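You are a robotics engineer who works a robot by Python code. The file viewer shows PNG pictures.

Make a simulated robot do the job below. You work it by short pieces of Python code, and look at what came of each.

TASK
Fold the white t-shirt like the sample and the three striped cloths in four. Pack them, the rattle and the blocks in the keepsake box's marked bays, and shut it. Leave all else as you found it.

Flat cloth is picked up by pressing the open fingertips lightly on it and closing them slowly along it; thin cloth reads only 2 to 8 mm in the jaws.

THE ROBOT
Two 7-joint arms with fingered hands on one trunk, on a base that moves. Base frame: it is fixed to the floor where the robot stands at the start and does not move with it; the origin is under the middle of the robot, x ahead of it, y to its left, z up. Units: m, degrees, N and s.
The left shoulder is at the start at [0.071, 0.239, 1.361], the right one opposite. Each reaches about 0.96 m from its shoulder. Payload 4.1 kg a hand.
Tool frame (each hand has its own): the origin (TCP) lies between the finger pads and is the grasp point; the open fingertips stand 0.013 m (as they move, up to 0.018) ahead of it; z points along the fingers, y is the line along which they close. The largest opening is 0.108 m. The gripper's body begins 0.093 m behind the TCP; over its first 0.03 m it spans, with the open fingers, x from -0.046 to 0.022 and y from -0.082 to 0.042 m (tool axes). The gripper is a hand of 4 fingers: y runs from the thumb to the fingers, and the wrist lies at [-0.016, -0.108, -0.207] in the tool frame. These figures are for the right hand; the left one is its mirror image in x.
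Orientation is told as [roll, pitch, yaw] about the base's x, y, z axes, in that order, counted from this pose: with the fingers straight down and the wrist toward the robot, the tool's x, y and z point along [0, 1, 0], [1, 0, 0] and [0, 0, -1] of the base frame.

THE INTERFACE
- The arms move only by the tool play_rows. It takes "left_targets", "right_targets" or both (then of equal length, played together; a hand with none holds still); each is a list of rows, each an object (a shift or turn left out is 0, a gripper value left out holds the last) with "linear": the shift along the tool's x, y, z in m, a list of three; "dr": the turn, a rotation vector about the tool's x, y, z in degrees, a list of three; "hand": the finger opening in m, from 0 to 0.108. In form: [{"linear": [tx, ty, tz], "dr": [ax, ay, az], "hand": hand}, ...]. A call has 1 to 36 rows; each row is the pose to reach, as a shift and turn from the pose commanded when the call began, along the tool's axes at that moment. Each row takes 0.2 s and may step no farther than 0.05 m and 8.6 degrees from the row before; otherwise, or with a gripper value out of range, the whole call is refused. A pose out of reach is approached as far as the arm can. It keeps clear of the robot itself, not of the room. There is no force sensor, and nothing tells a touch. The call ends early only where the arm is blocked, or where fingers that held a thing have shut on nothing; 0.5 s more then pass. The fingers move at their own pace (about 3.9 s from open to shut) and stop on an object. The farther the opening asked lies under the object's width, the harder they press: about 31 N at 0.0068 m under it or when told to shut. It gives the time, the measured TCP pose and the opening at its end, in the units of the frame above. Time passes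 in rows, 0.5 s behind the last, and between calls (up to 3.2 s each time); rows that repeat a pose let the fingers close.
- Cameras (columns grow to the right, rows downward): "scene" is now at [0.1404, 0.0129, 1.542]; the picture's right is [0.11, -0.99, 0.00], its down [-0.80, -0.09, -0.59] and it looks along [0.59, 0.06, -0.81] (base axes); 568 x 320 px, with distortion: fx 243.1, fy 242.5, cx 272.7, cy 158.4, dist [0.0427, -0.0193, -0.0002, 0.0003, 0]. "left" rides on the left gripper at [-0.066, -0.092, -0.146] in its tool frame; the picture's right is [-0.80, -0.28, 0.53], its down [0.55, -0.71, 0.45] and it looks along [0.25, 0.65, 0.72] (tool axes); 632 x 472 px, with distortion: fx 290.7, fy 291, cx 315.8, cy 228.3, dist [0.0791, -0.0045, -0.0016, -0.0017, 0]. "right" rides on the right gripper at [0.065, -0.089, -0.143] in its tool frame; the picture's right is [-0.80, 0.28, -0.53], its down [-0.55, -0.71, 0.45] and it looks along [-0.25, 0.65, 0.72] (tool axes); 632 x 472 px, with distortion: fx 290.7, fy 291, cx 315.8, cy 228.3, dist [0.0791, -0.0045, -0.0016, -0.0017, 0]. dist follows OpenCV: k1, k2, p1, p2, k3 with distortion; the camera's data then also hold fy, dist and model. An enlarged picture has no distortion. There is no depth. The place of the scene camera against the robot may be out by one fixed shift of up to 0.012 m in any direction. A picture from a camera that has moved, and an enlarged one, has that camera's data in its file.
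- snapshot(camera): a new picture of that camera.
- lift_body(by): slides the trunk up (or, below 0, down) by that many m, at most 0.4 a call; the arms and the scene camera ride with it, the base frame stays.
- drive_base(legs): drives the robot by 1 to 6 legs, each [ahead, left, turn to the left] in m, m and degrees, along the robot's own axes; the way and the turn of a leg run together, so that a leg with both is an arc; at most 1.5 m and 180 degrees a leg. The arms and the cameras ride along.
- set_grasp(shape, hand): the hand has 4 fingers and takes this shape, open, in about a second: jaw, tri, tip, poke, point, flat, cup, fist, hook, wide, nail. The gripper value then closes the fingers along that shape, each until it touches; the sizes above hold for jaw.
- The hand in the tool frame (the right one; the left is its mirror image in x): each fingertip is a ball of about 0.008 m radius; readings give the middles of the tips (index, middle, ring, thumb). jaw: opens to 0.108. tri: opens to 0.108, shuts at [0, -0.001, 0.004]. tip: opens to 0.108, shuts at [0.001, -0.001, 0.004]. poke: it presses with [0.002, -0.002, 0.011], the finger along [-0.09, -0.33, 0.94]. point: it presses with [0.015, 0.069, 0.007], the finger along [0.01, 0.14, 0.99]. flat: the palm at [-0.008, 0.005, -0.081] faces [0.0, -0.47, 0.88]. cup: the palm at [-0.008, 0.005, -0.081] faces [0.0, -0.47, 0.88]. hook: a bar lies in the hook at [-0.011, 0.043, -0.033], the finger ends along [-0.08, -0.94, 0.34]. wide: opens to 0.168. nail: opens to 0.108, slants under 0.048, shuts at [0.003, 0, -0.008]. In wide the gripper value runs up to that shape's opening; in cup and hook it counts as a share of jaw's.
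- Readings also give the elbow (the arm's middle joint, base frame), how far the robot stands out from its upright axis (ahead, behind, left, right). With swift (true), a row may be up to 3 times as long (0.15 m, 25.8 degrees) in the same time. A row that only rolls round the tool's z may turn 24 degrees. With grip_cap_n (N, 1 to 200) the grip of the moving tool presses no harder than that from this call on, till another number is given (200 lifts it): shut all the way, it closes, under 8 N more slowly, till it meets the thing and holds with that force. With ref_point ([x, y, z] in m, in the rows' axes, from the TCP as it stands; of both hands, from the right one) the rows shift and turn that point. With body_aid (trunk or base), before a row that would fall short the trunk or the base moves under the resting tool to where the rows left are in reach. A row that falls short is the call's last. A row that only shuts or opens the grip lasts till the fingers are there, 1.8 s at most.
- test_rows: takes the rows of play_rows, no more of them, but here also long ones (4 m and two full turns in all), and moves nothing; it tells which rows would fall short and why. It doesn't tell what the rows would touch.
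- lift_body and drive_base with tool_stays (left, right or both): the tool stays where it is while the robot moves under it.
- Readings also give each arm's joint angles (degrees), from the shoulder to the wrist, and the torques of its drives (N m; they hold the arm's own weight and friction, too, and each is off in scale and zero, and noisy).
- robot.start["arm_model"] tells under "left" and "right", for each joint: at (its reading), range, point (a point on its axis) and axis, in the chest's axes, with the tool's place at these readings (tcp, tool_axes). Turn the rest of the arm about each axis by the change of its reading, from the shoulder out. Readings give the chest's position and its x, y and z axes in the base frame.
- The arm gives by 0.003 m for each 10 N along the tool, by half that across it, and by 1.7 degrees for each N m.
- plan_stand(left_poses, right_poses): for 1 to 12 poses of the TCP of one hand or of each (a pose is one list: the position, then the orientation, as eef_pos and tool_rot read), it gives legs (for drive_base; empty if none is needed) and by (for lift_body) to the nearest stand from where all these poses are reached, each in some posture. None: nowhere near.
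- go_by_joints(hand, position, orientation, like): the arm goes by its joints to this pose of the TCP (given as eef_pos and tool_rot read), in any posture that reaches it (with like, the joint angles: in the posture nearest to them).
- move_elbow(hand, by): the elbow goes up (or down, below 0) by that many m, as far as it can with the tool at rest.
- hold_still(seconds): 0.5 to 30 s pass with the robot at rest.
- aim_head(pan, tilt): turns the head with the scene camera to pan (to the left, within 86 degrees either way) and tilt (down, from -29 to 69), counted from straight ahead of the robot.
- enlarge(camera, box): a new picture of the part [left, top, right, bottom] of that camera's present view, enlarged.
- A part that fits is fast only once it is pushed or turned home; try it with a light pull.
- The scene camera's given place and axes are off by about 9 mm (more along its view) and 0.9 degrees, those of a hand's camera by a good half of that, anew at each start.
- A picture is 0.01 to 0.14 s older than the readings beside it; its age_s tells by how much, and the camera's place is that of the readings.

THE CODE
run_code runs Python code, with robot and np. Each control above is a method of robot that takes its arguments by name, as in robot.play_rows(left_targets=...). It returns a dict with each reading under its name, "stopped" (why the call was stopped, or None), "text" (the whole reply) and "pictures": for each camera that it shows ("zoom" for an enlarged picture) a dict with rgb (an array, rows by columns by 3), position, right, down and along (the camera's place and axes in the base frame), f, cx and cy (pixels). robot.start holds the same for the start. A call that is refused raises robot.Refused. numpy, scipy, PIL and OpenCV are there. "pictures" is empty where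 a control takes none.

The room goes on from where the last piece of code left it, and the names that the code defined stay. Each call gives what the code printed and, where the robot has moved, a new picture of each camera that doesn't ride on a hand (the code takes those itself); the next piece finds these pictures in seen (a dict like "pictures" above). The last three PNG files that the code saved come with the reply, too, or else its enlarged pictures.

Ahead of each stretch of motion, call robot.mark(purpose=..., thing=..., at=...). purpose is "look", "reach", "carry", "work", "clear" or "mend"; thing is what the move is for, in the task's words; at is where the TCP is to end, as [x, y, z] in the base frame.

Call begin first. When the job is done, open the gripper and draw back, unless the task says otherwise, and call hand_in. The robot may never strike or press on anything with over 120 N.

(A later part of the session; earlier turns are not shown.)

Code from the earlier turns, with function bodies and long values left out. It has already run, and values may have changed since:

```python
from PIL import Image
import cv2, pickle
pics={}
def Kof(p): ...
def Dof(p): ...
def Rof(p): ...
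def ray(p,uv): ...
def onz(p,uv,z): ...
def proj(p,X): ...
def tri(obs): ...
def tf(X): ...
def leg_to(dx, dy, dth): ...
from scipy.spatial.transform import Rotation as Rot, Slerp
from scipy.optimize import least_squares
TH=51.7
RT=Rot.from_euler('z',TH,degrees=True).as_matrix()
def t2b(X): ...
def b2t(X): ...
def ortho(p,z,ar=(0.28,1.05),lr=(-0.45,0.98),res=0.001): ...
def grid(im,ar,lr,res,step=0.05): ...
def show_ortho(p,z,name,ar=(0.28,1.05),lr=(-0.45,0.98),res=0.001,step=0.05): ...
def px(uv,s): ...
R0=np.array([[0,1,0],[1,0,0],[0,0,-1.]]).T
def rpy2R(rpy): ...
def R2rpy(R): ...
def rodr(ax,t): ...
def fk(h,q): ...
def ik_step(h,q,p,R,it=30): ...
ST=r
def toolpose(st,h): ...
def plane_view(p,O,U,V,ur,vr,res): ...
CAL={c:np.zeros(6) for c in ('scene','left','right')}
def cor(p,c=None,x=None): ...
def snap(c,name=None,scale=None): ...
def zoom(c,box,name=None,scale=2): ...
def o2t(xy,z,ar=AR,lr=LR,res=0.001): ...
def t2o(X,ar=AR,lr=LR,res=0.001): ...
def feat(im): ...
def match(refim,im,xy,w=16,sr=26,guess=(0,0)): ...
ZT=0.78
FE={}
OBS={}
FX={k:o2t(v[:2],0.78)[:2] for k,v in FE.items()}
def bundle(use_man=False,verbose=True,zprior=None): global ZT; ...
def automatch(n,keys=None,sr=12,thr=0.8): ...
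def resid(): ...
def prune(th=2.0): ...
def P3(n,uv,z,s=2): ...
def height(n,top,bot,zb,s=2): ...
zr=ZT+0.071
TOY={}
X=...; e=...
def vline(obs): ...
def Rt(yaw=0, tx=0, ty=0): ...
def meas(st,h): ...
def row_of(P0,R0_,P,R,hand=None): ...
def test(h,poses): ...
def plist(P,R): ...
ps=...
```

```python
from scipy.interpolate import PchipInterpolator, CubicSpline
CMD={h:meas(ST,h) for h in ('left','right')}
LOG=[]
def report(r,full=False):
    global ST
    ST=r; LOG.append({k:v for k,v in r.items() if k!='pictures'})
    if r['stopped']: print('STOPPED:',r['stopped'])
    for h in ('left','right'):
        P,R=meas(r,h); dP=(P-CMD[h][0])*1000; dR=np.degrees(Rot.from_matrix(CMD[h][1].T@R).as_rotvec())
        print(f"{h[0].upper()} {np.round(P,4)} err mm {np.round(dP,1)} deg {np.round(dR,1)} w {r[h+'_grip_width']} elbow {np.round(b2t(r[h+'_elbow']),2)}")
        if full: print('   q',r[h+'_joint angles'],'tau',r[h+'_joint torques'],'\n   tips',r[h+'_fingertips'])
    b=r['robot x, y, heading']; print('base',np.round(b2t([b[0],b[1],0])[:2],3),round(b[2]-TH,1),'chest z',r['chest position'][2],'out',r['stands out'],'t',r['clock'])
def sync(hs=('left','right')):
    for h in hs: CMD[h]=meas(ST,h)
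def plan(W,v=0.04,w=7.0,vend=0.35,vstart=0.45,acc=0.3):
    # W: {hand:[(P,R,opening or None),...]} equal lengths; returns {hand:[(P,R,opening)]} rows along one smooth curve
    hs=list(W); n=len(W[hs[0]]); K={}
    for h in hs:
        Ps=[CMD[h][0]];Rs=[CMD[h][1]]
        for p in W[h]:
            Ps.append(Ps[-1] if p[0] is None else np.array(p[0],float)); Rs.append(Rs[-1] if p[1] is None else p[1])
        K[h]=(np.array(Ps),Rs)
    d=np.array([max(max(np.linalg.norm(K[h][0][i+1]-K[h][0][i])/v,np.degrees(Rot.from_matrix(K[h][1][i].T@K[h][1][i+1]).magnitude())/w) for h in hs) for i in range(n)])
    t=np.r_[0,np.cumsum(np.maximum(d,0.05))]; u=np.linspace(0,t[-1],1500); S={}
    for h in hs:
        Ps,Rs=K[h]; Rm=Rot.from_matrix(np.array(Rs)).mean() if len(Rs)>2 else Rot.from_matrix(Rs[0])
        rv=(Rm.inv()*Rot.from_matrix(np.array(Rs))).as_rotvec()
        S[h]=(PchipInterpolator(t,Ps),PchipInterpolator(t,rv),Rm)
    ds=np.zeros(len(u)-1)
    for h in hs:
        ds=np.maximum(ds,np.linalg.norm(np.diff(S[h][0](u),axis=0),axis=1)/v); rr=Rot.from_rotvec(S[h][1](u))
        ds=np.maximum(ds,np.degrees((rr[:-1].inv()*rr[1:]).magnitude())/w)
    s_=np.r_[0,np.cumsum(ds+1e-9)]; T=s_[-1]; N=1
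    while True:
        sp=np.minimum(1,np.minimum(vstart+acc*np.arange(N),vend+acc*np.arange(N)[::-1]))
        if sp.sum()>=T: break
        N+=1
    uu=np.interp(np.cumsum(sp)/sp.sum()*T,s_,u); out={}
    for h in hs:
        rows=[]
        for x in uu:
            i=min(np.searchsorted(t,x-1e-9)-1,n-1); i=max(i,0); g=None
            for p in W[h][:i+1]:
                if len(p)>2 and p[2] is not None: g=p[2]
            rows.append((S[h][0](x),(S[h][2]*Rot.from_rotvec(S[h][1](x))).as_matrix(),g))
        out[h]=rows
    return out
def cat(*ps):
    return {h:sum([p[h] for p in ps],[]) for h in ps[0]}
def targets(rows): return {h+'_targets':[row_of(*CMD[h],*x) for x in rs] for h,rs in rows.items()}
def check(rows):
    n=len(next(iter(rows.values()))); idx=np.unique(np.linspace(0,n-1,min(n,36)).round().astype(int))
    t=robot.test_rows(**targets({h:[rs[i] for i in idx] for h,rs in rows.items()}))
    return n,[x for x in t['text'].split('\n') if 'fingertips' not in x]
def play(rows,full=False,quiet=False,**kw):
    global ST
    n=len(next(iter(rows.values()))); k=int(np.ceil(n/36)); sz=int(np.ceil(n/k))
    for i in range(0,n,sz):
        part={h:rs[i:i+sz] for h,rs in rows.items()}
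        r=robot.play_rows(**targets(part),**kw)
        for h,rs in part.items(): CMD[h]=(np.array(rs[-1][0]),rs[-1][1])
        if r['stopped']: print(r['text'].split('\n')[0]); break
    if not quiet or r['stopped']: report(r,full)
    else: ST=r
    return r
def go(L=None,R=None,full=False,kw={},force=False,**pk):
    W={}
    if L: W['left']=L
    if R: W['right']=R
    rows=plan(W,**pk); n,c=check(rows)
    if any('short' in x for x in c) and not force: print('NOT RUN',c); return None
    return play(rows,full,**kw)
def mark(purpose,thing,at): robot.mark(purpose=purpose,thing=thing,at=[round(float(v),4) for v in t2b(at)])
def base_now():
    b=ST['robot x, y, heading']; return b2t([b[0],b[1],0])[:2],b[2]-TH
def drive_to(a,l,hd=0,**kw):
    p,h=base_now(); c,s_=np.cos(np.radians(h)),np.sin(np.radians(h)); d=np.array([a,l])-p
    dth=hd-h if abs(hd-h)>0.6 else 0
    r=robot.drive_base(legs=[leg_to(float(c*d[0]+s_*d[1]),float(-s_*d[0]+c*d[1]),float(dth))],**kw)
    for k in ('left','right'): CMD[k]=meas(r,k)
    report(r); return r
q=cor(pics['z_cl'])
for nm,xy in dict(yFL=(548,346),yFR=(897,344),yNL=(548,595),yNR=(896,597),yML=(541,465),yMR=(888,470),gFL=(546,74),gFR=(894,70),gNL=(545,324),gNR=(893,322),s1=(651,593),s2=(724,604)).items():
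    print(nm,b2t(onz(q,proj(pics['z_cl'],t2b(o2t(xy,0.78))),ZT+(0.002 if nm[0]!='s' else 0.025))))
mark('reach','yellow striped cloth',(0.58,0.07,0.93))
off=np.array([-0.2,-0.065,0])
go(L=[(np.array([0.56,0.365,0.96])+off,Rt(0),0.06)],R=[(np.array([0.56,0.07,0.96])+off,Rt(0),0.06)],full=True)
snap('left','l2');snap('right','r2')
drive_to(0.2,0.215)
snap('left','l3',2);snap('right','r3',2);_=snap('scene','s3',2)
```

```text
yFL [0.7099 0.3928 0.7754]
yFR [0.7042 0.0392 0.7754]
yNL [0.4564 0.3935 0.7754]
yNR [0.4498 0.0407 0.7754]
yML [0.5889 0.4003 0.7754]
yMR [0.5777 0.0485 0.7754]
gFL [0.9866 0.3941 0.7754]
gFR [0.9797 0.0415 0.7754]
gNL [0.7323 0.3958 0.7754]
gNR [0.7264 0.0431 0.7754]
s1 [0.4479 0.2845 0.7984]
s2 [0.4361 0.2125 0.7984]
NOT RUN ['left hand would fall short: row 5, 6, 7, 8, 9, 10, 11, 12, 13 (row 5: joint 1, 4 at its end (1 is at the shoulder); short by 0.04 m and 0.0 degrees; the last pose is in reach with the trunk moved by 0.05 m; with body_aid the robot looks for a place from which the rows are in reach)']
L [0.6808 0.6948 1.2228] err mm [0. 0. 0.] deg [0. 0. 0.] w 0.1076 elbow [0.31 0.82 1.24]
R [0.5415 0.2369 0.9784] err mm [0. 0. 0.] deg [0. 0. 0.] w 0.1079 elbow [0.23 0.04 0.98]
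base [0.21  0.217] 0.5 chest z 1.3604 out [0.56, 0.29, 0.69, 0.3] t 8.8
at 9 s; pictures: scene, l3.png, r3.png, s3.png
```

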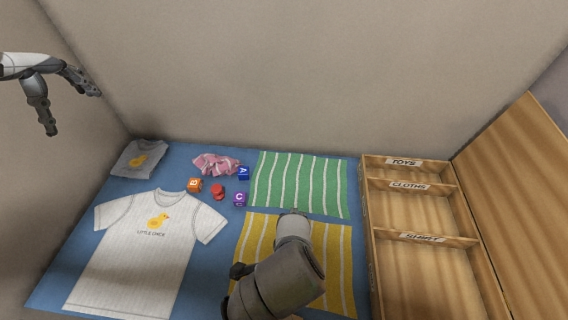

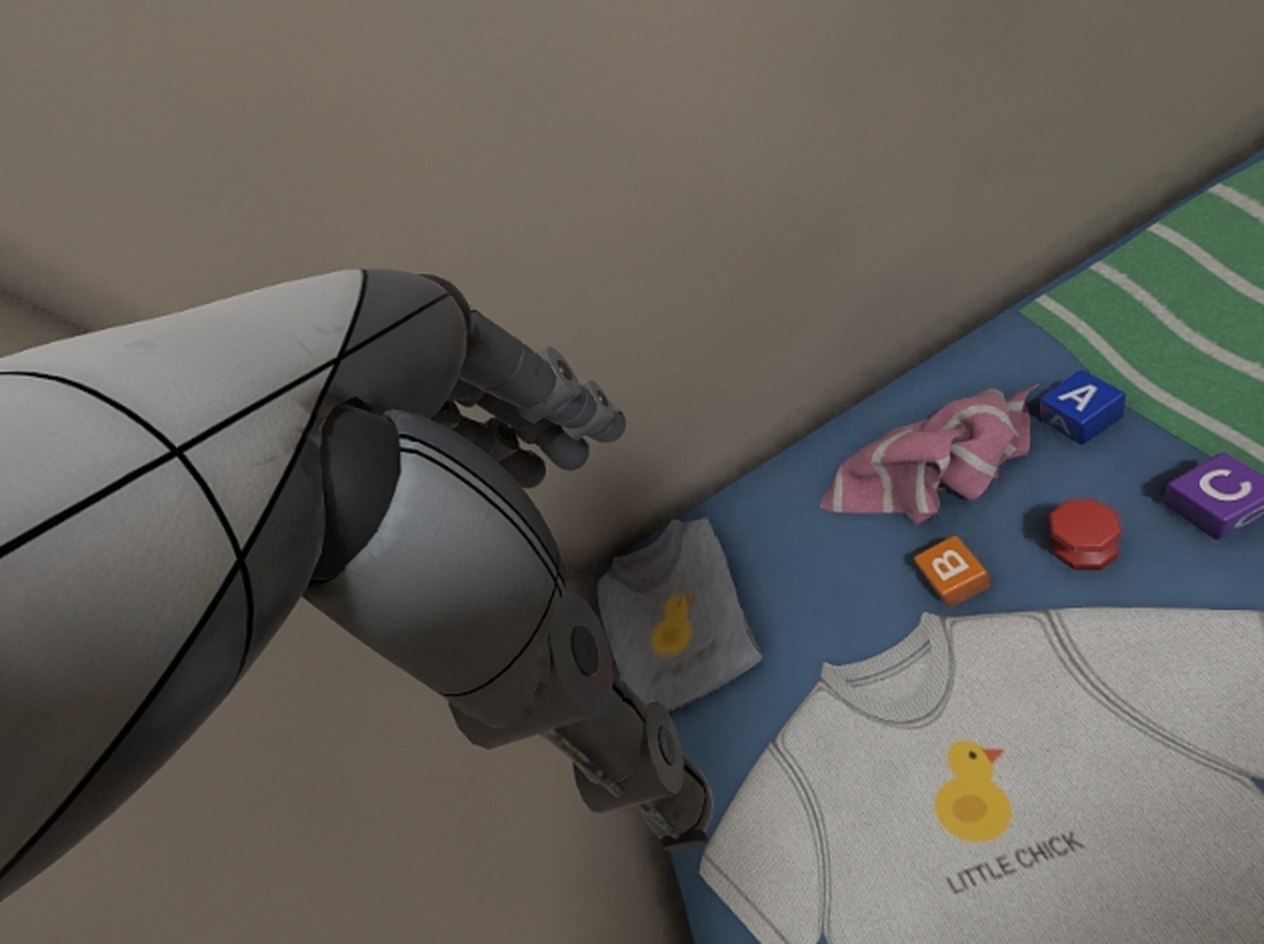

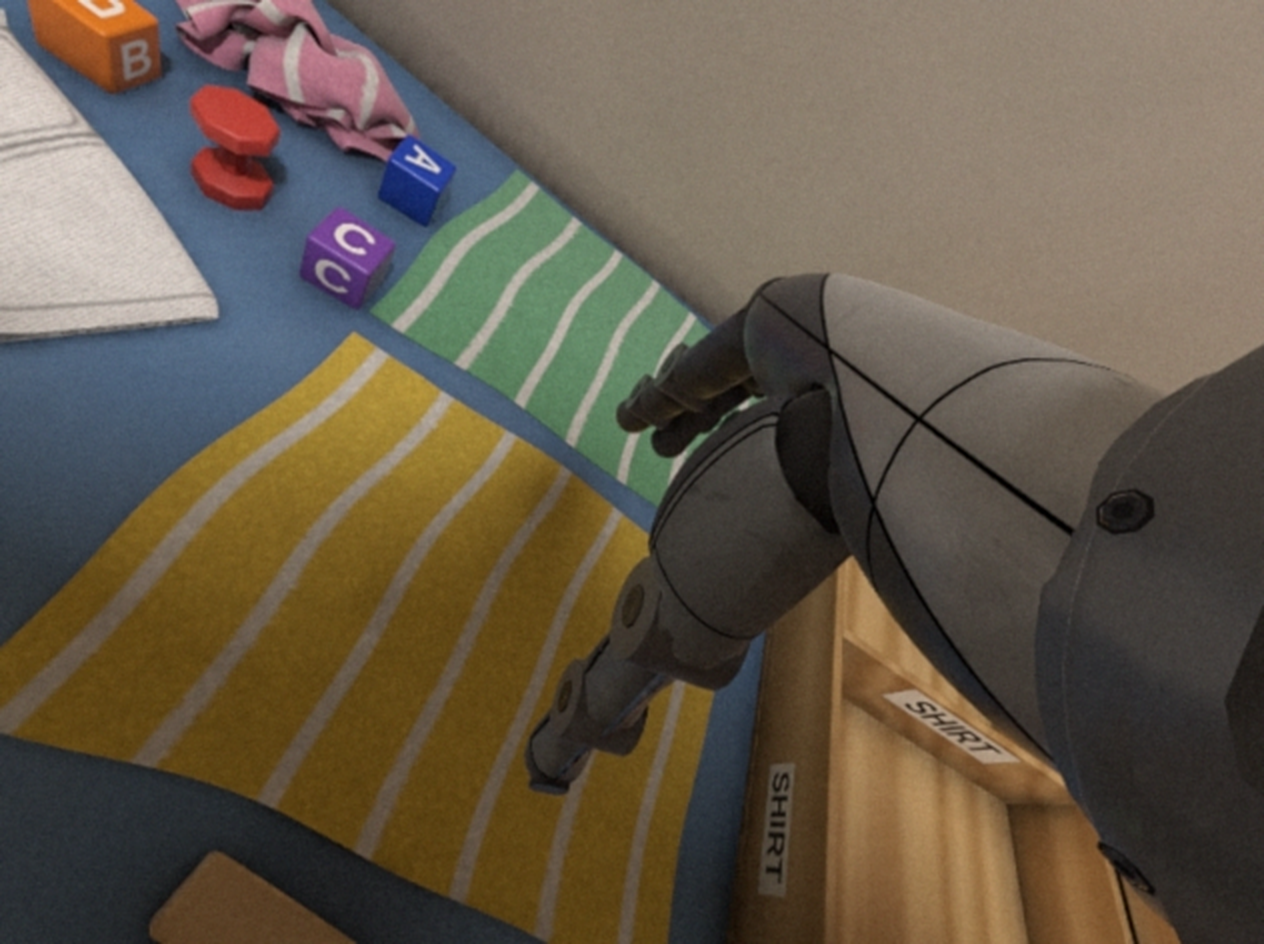

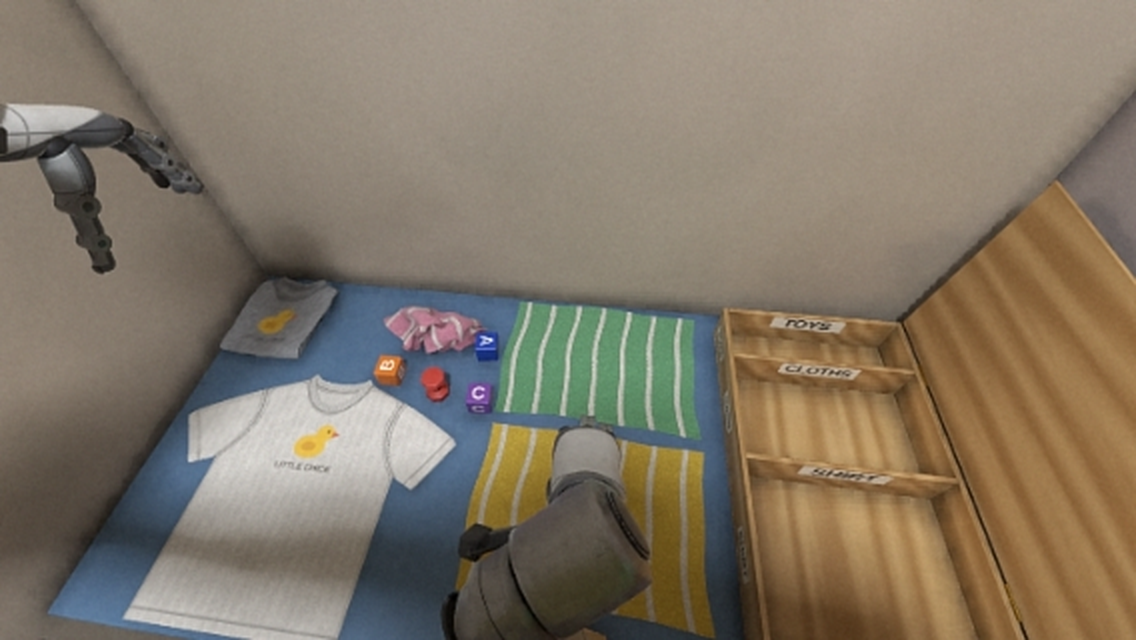

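```python
def go(L=None,R=None,full=False,kw={},force=False,**pk):
    W={}
    if L: W['left']=L
    if R: W['right']=R
    return run(plan(W,**pk),full=full,kw=kw,force=force)
def run(rows,full=False,kw={},force=False):
    n,c=check(rows)
    if any('short' in x for x in c) and not force: raise RuntimeError('NOT RUN '+str(c))
    r=play(rows,full,**kw)
    if r['stopped']: raise RuntimeError('stopped: '+str(r['stopped']))
    return r
for n in ['l3','r3','s3']: print(n,automatch(n,sr=14))
bundle(); print(prune(1.8)); bundle()
zs=zoom('left',[285,245,400,365],'zl_sample',2)
zs2=zoom('scene',[100,130,190,185],'zs_sample',2)
ar=(0.72,1.04);lr=(0.72,1.02)
Image.fromarray(np.hstack([grid(ortho(cor(z_),ZT+0.02,ar,lr,0.0004),ar,lr,0.0004,0.02) for z_ in (zs,zs2)])).save('o_sample.png')
```

```text
l3 11
r3 17
s3 29
ZT 0.7759969790513812 +- 0.00409276019602041 rms 0.7208715706468772
scene [ 4.3 -6.6  0.1] [ 0.12 -1.19  1.03] sd [2.1 3.1 3.1] [0.14 0.14 0.14]
left [0.5 3.6 6.1] [-0.48 -0.15  0.02] sd [2.5 2.5 3.4] [0.15 0.19 0.13]
right [  3.6   5.2 -14. ] [-0.24  0.33 -0.16] sd [2.4 2.1 3.3] [0.14 0.14 0.14]
{'s2': (37, [-0.1, -0.2, -0.0]), 'l1': (26, [-0.2, -0.3, -0.2]), 'r1': (24, [0.3, 0.5, -0.6]), 'l0': (2, [0.4, 0.5, -0.3]), 's0': (18, [-0.2, -0.3, 0.0]), 's1': (14, [0.2, 0.2, 0.1]), 'l3': (11, [-0.1, 0.0, 0.7]), 'r3': (17, [0.0, -0.1, 0.2]), 's3': (29, [0.2, 0.1, -0.1])}
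[(('l1', 'g11'), array([ 3.1, -0.6])), (('l3', 't8'), array([-3.7, -0.3]))]
ZT 0.776222736382562 +- 0.0040689911286647005 rms 0.40590824866565256
scene [ 4.5 -6.5 -0.5] [ 0.18 -1.2   1.05] sd [2.1 3.1 3.1] [0.14 0.14 0.14]
left [1.1 3.9 5.4] [-0.4  -0.31  0.02] sd [2.5 2.5 3.4] [0.15 0.2  0.13]
right [  3.8   4.8 -14.3] [-0.22  0.33 -0.14] sd [2.4 2.1 3.3] [0.14 0.14 0.14]
{'s2': (37, [-0.1, -0.2, 0.0]), 'l1': (25, [-0.1, -0.2, -0.1]), 'r1': (24, [0.2, 0.6, -0.5]), 'l0': (2, [0.3, 0.5, -0.3]), 's0': (18, [-0.2, -0.2, -0.1]), 's1': (14, [0.2, 0.3, 0.1]), 'l3': (10, [-0.2, 0.0, 0.6]), 'r3': (17, [0.1, -0.2, 0.2]), 's3': (29, [0.2, -0.0, -0.1])}
at 9 s; pictures: zl_sample.png, zs_sample.png, o_sample.png
```

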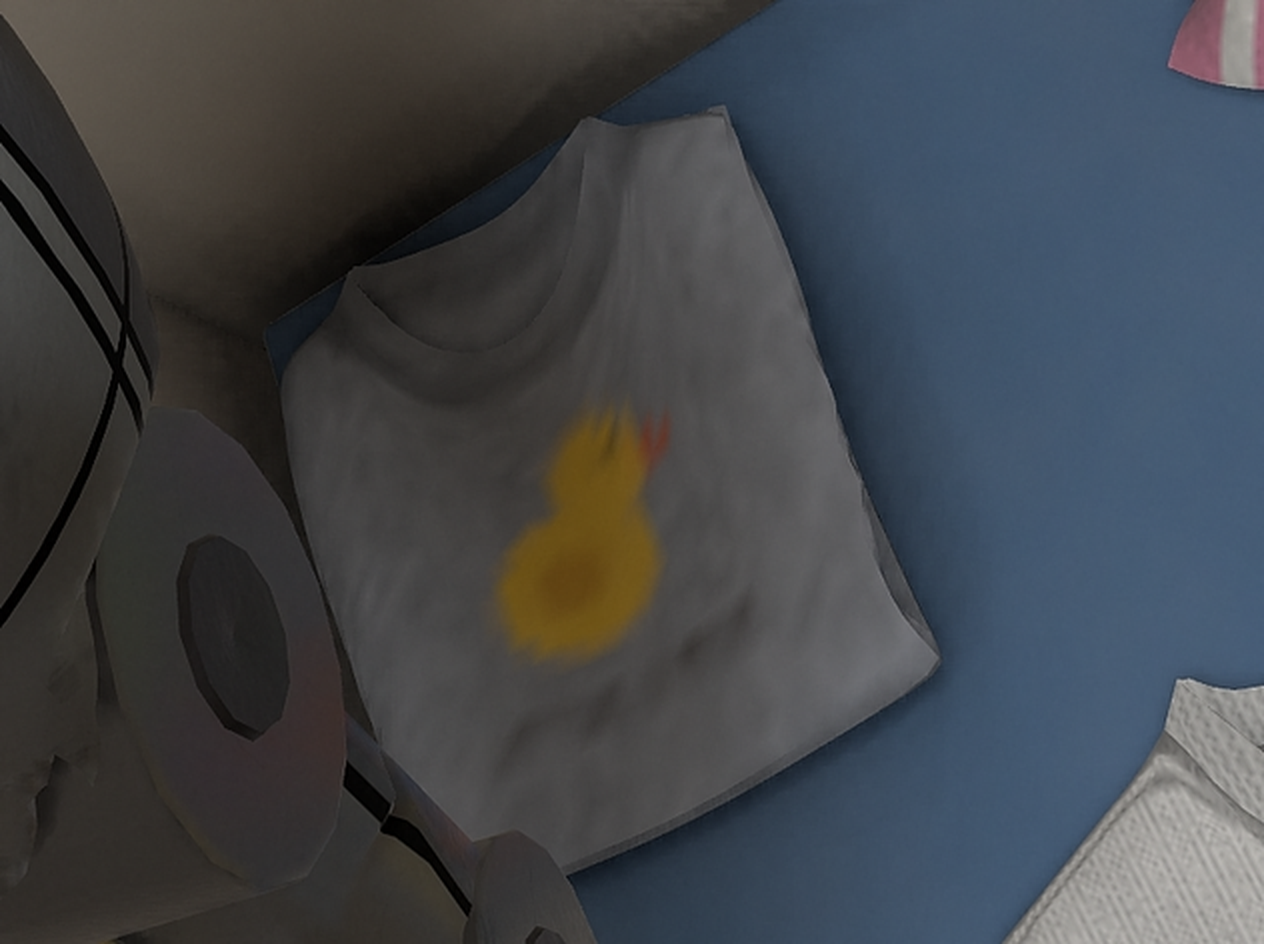

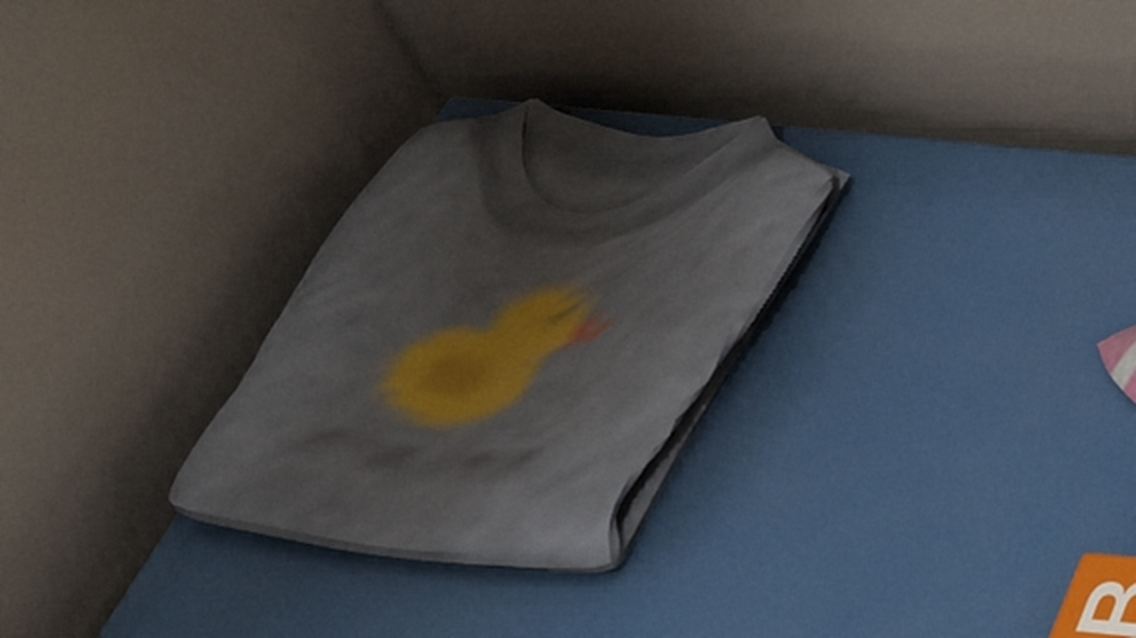

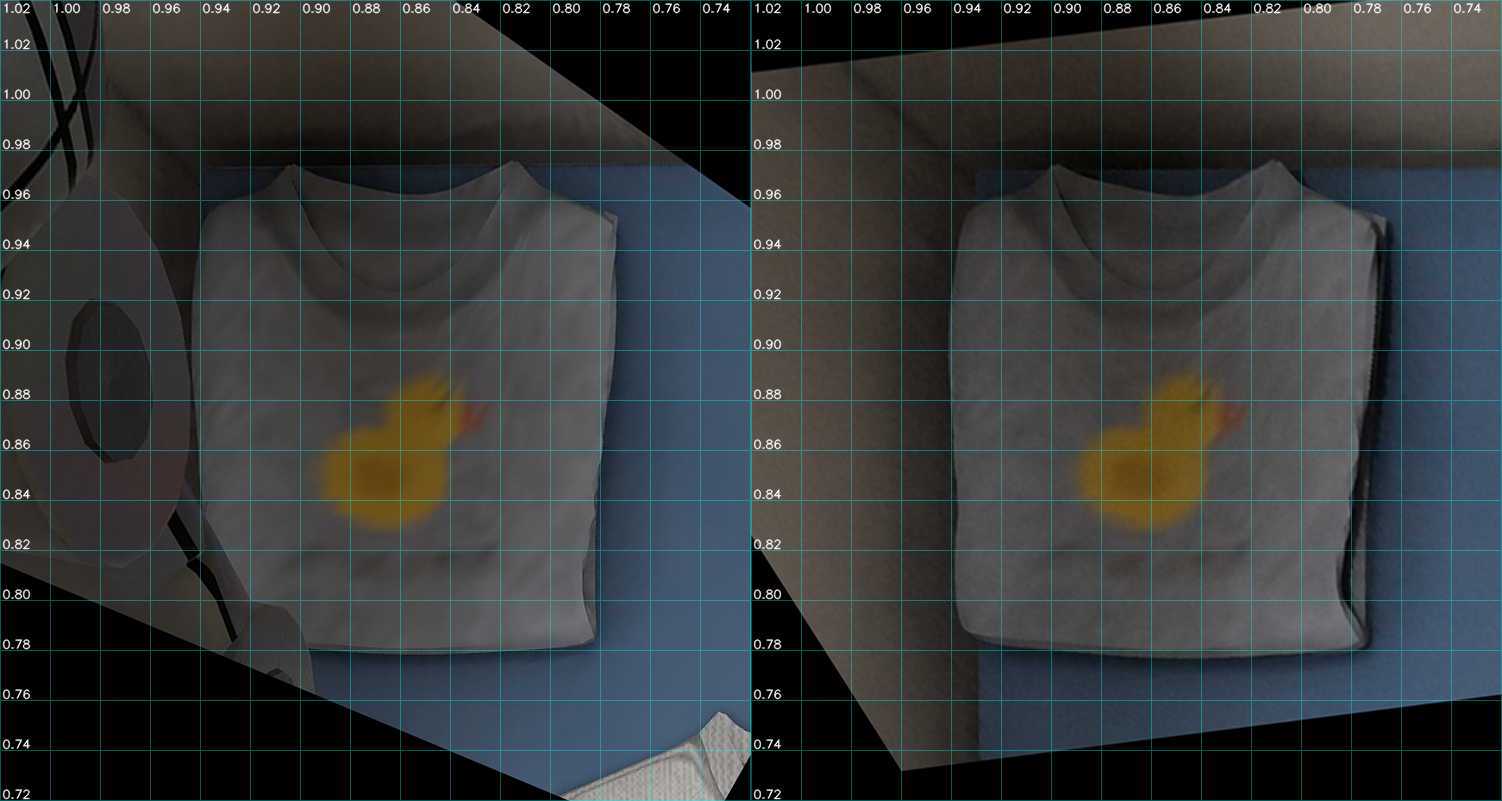

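```python
mark('reach','yellow striped cloth',(0.578,0.072,0.835))
rows=plan({'left':[((0.66,0.58,1.02),Rt(0),0.06),((0.587,0.385,0.88),None),((0.585,0.372,0.835),None)],
           'right':[((0.565,0.14,0.94),Rt(0),0.06),((0.578,0.075,0.87),None),((0.578,0.072,0.835),None)]},v=0.045)
print(check(rows))
if not any('short' in x for x in check(rows)[1]):
    r=robot.aim_head(pan=0,tilt=66); ST=r
    snap('scene','s4')
    run(rows,full=True)
    snap('left','l5',2);snap('right','r5',2);_=snap('scene','s5',2)
```

```text
(14, ['every row is in reach'])
L [0.585  0.3706 0.836 ] err mm [-0.  -1.4  1. ] deg [0.1 0.  0.1] w 0.0597 elbow [0.21 0.58 1.  ]
   q [-12.5, 23.1, -45.8, 122.4, -20.2, -71.9, 49.4] tau [2.53, 1.79, 1.52, 8.64, -1.41, 0.43, 0.07] 
   tips [[-0.008, 0.0378, 0.0039], [0.0107, 0.0379, 0.0029], [0.0272, 0.0381, 0.0003], [0.0038, -0.0381, 0.003]]
R [0.5774 0.0708 0.836 ] err mm [-0.6 -1.2  1. ] deg [ 0.1 -0.1 -0.2] w 0.0593 elbow [ 0.19 -0.12  1.  ]
   q [-16.2, 18.2, -43.1, 122.4, -22.5, -71.0, 44.3] tau [3.16, -0.11, 0.66, 8.73, -1.44, 0.6, 0.0] 
   tips [[0.0082, 0.0379, 0.0032], [-0.0093, 0.038, 0.0041], [-0.0273, 0.0377, -0.0005], [-0.0042, -0.0379, 0.0024]]
base [0.209 0.217] 0.5 chest z 1.3605 out [0.46, 0.29, 0.45, 0.41] t 13.8
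at 14 s; pictures: scene, l5.png, r5.png, s5.png
```

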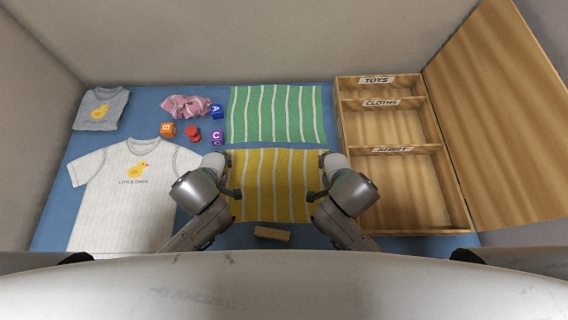

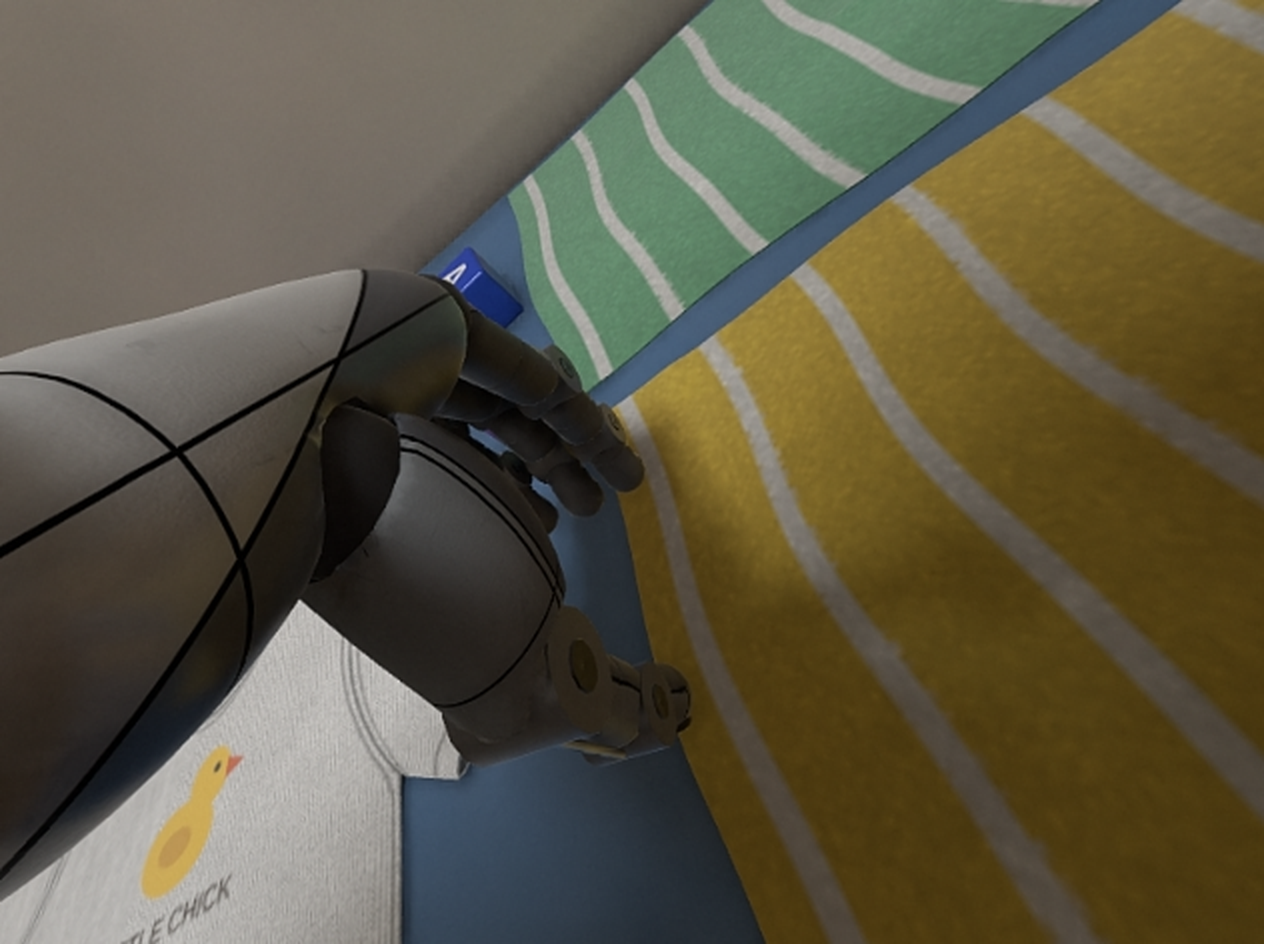

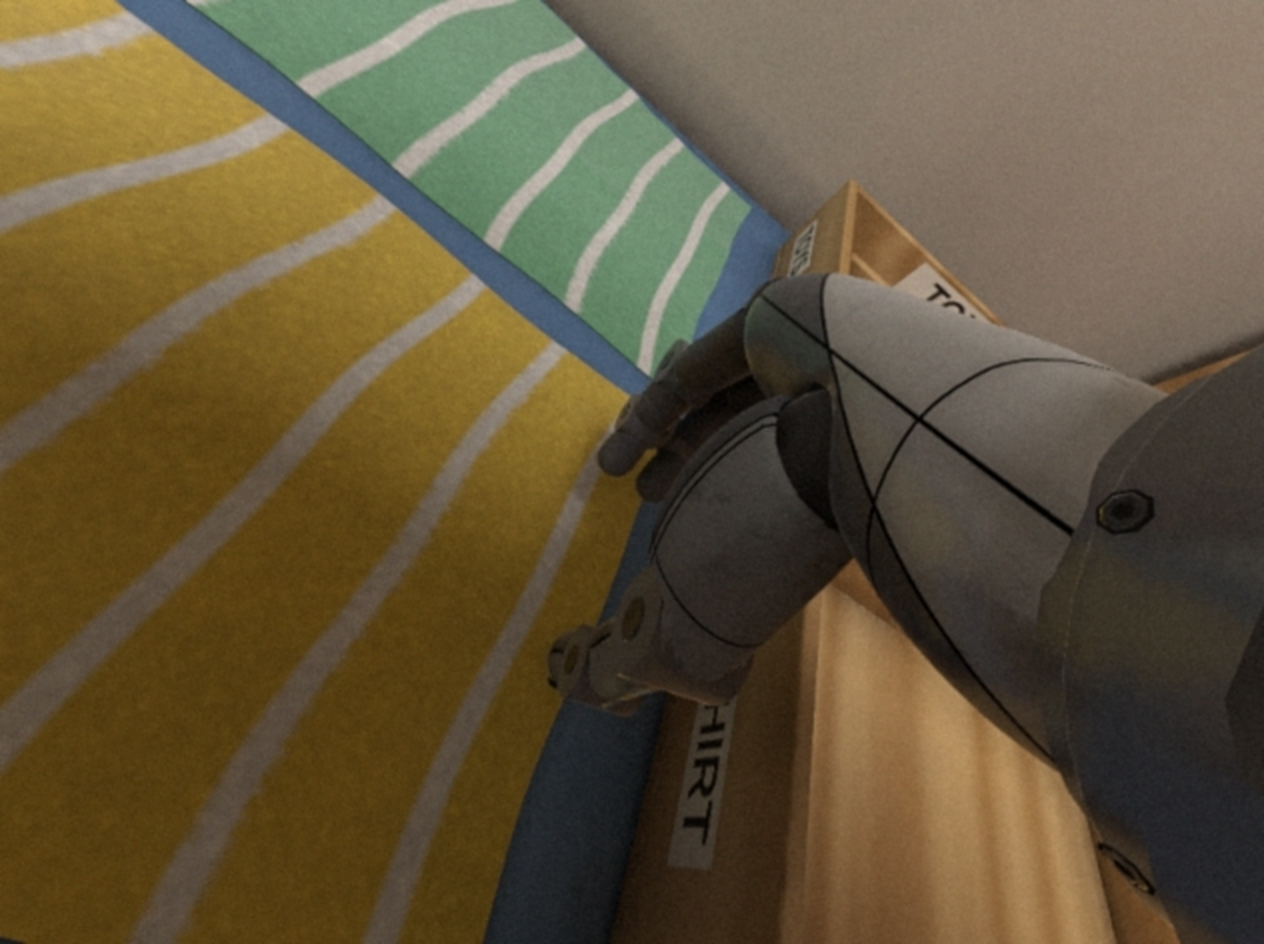

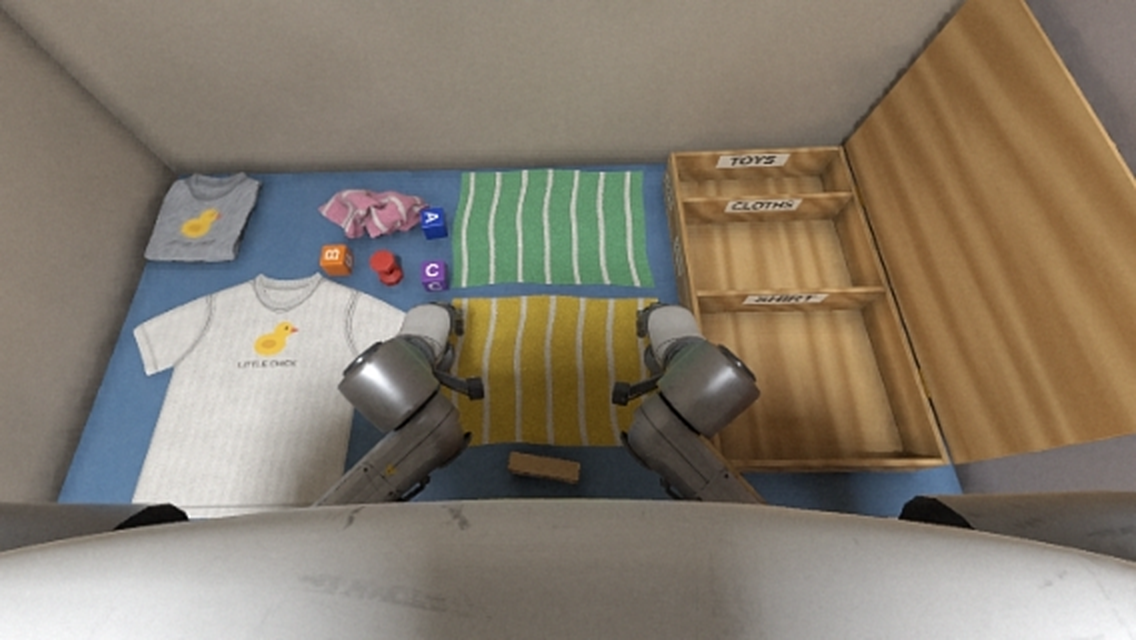

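```python
for n in ['l5','r5','s4','s5']: print(n,automatch(n,sr=10,thr=0.85))
bundle(); print(prune(1.8)); bundle()
def tips_world(st,h):
    P,R=toolpose(st,h); return P+np.array(st[h+'_fingertips'])@R.T
ims=[]
for h in ('left','right'):
    z=zoom(h,[250,180,370,380],None); im=z['rgb'].copy(); im=cv2.resize(im,None,fx=2,fy=2,interpolation=cv2.INTER_CUBIC)
    im=np.clip(im.astype(float)*2.2,0,255).astype(np.uint8)
    for q,col in ((cor(z),(0,255,0)),(z,(255,0,0))):
        for X in tips_world(ST,h):
            uv=(proj(q,X)+0.5)*2-0.5; rad=2*z['f']*0.008/np.dot(X-q['position'],q['along'])
            cv2.circle(im,(int(uv[0]),int(uv[1])),int(rad),col,1,cv2.LINE_AA)
    ims.append(im[:,300:-300])
Image.fromarray(np.hstack(ims)).save('tips.png')
```

```text
l5 17
r5 13
s4 28
s5 29
ZT 0.7746643987112715 +- 0.0030493414216268984 rms 0.4943877343433289
scene [ 5.4 -8.1 -0.6] [ 0.11 -1.24  1.03] sd [1.9 2.6 2.6] [0.12 0.11 0.12]
left [0.  4.3 6.7] [-0.37 -0.27  0.02] sd [2.  2.1 2.5] [0.11 0.1  0.1 ]
right [  3.9   4.9 -13.7] [-0.22  0.26 -0.14] sd [2.2 1.8 2.5] [0.11 0.11 0.12]
{'s2': (37, [-0.2, -0.0, -0.1]), 'l1': (25, [0.1, -0.2, -0.2]), 'r1': (24, [0.2, 0.6, -0.3]), 'l0': (2, [0.4, 0.6, -0.4]), 's0': (18, [0.0, -0.4, 0.2]), 's1': (14, [0.3, 0.4, -0.1]), 'l3': (10, [-0.1, 0.0, 0.6]), 'r3': (17, [-0.0, -0.5, 0.7]), 's3': (29, [0.0, -0.0, 0.2]), 'l5': (17, [-0.3, -0.1, 0.2]), 'r5': (13, [0.1, 0.2, -0.8]), 's4': (28, [-0.1, -0.1, -0.0]), 's5': (29, [0.1, -0.1, -0.1])}
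[(('r5', 'y1'), array([-1.9, -1.9]))]
ZT 0.7752622247082839 +- 0.0030047589017734183 rms 0.42190083062709927
scene [ 5.3 -8.  -0.8] [ 0.11 -1.21  1.05] sd [1.8 2.5 2.6] [0.12 0.11 0.12]
left [0.3 4.  6.3] [-0.35 -0.25  0.03] sd [2.  2.1 2.5] [0.11 0.1  0.1 ]
right [  3.4   4.6 -13.5] [-0.24  0.39 -0.13] sd [2.1 1.8 2.5] [0.1  0.11 0.12]
{'s2': (37, [-0.2, -0.1, -0.0]), 'l1': (25, [0.1, -0.2, -0.1]), 'r1': (24, [0.2, 0.6, -0.7]), 'l0': (2, [0.4, 0.6, -0.3]), 's0': (18, [-0.0, -0.4, 0.1]), 's1': (14, [0.3, 0.4, -0.1]), 'l3': (10, [-0.0, 0.0, 0.7]), 'r3': (17, [0.1, -0.3, 0.2]), 's3': (29, [0.1, -0.0, 0.2]), 'l5': (17, [-0.5, -0.1, -0.0]), 'r5': (12, [-0.0, 0.0, 0.1]), 's4': (28, [-0.1, -0.0, -0.0]), 's5': (29, [0.1, -0.1, -0.2])}
at 14 s; pictures: tips.png
```

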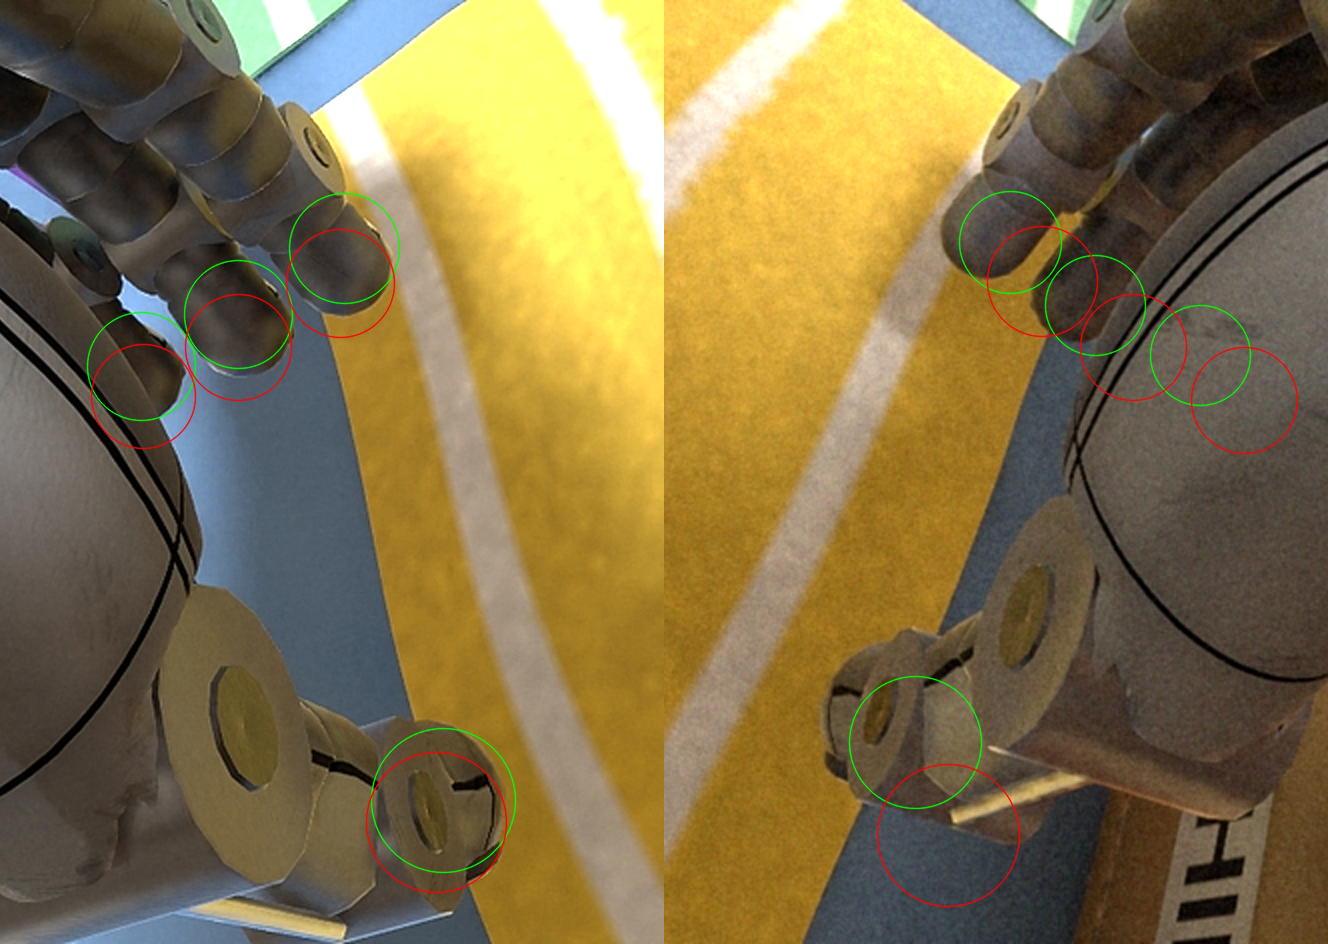

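```python
KN=[]
for h,pts,ox in (('left',{0:(342,264),1:(240,322),3:(436,800)},0),('right',{0:(990,229),1:(1078,296),3:(888,720)},664)):
    z=zoom(h,[250,180,370,380],None); T=tips_world(ST,h)
    for i,uv in pts.items(): KN.append((z,T[i],px((uv[0]-ox+300,uv[1]),2),2.5 if i<3 else 6))
def bundle(verbose=True,zprior=None):
    global ZT
    obs=[(n,k,uv) for (n,k),uv in OBS.items()]
    ks=sorted({k for _,k,_ in obs}); ki={k:i for i,k in enumerate(ks)}; cams=['scene','left','right']; byp={}
    for n,k,uv in obs: byp.setdefault(n,[]).append((ki[k],uv))
    ns=list(byp); dz=np.array([FE[k][2] for k in ks])
    def res(x):
        cal={c:x[6*i:6*i+6] for i,c in enumerate(cams)}; z=x[18]; F=x[19:19+2*len(ks)].reshape(-1,2); PP=x[19+2*len(ks):].reshape(-1,6); out=[]
        for j,n in enumerate(ns):
            p=pics[n]; q=cor(p,x=cal[p['cam']]+PP[j]); idx=[i for i,_ in byp[n]]
            out.append(((proj(q,t2b(np.c_[F[idx],z+dz[idx]]))-np.array([uv for _,uv in byp[n]]))/0.4).ravel())
            out.append(PP[j]/np.r_[[0.0008]*3,[0.001]*3])
        for p,X,uv,sg in KN: out.append((proj(cor(p,x=cal[p['cam']]),X)-uv)/sg)
        for c in cams: out.append(cal[c]/(np.r_[0.006,0.006,0.012,[np.radians(0.8)]*3]*(1 if c=='scene' else 0.6)))
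        if zprior: out.append([(z-zprior[0])/zprior[1]])
        return np.concatenate(out)
    x0=np.r_[np.concatenate([CAL[c] for c in cams]),ZT,np.array([FX[k] for k in ks]).ravel(),np.zeros(6*len(ns))]
    sol=least_squares(res,x0,loss='soft_l1',f_scale=2.0,x_scale=0.001); x=sol.x
    for i,c in enumerate(cams): CAL[c]=x[6*i:6*i+6].copy()
    ZT=x[18]
    for k,f in zip(ks,x[19:19+2*len(ks)].reshape(-1,2)): FX[k]=f.copy()
    sd=np.sqrt(np.diag(np.linalg.pinv(sol.jac.T@sol.jac)))
    print('ZT',ZT,'+-',sd[18],'rms',np.sqrt(np.mean(sol.fun**2)))
    for i,c in enumerate(cams): print(c,np.round(CAL[c][:3]*1000,1),np.round(np.degrees(CAL[c][3:]),2))
bundle()
q=cor(pics['z_cl']); YC={}
for nm,xy in dict(yFL=(548,346),yFR=(897,344),yNL=(548,595),yNR=(896,597),yML=(541,465),yMR=(888,470),gFL=(546,74),gFR=(894,70),gNL=(545,324),gNR=(893,322)).items():
    YC[nm]=b2t(onz(q,proj(pics['z_cl'],t2b(o2t(xy,0.78))),ZT+0.002)); print(nm,YC[nm])
aL=(YC['yFL'][0]+YC['yNL'][0])/2; aR=(YC['yFR'][0]+YC['yNR'][0])/2
print(aL,aR)
z0=ZT+0.002+0.012
go(L=[((aL,0.372,z0),Rt(0))],R=[((aR,0.074,z0),Rt(0))],v=0.02,vend=0.2,full=True)
snap('left','l6',2);_=snap('right','r6',2)
```

```text
ZT 0.7783079753613263 +- 0.001488379694224367 rms 0.4222325563192171
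scene [ 6.9 -7.5 -3.5] [ 0.16 -1.18  1.14]
left [0.6 2.5 3.2] [-0.29 -0.23  0.09]
right [  6.1   5.9 -16. ] [-0.26  0.41 -0.05]
yFL [0.7074 0.3895 0.7803]
yFR [0.7011 0.0365 0.7803]
yNL [0.4545 0.3904 0.7803]
yNR [0.4474 0.0382 0.7803]
yML [0.5867 0.3971 0.7803]
yMR [0.575  0.0459 0.7803]
gFL [0.9836 0.3906 0.7803]
gFR [0.9757 0.0387 0.7803]
gNL [0.7299 0.3925 0.7803]
gNR [0.7233 0.0404 0.7803]
0.5809687987575968 0.5742816633193449
L [0.5808 0.3711 0.7938] err mm [-0.1 -0.9  1.5] deg [0.1 0.  0.1] w 0.0597 elbow [0.2  0.58 1.  ]
   q [-13.5, 23.1, -46.4, 115.4, -22.4, -64.8, 52.7] tau [1.38, 1.47, 0.6, 8.45, -1.28, 0.44, 0.06] 
   tips [[-0.008, 0.0378, 0.0039], [0.0107, 0.0379, 0.0029], [0.0272, 0.0381, 0.0003], [0.0038, -0.0381, 0.003]]
R [0.574  0.073  0.7931] err mm [-0.3 -1.   0.8] deg [ 0.1 -0.2 -0.2] w 0.0593 elbow [ 0.18 -0.12  1.  ]
   q [-16.9, 18.3, -43.6, 115.1, -24.6, -63.9, 47.9] tau [1.42, 0.28, 0.65, 7.94, -1.38, 0.55, 0.05] 
   tips [[0.0082, 0.0379, 0.0032], [-0.0093, 0.038, 0.0041], [-0.0273, 0.0377, -0.0005], [-0.0042, -0.0379, 0.0024]]
base [0.209 0.217] 0.5 chest z 1.3604 out [0.45, 0.29, 0.44, 0.41] t 15.1
at 15 s; pictures: scene, l6.png, r6.png
```

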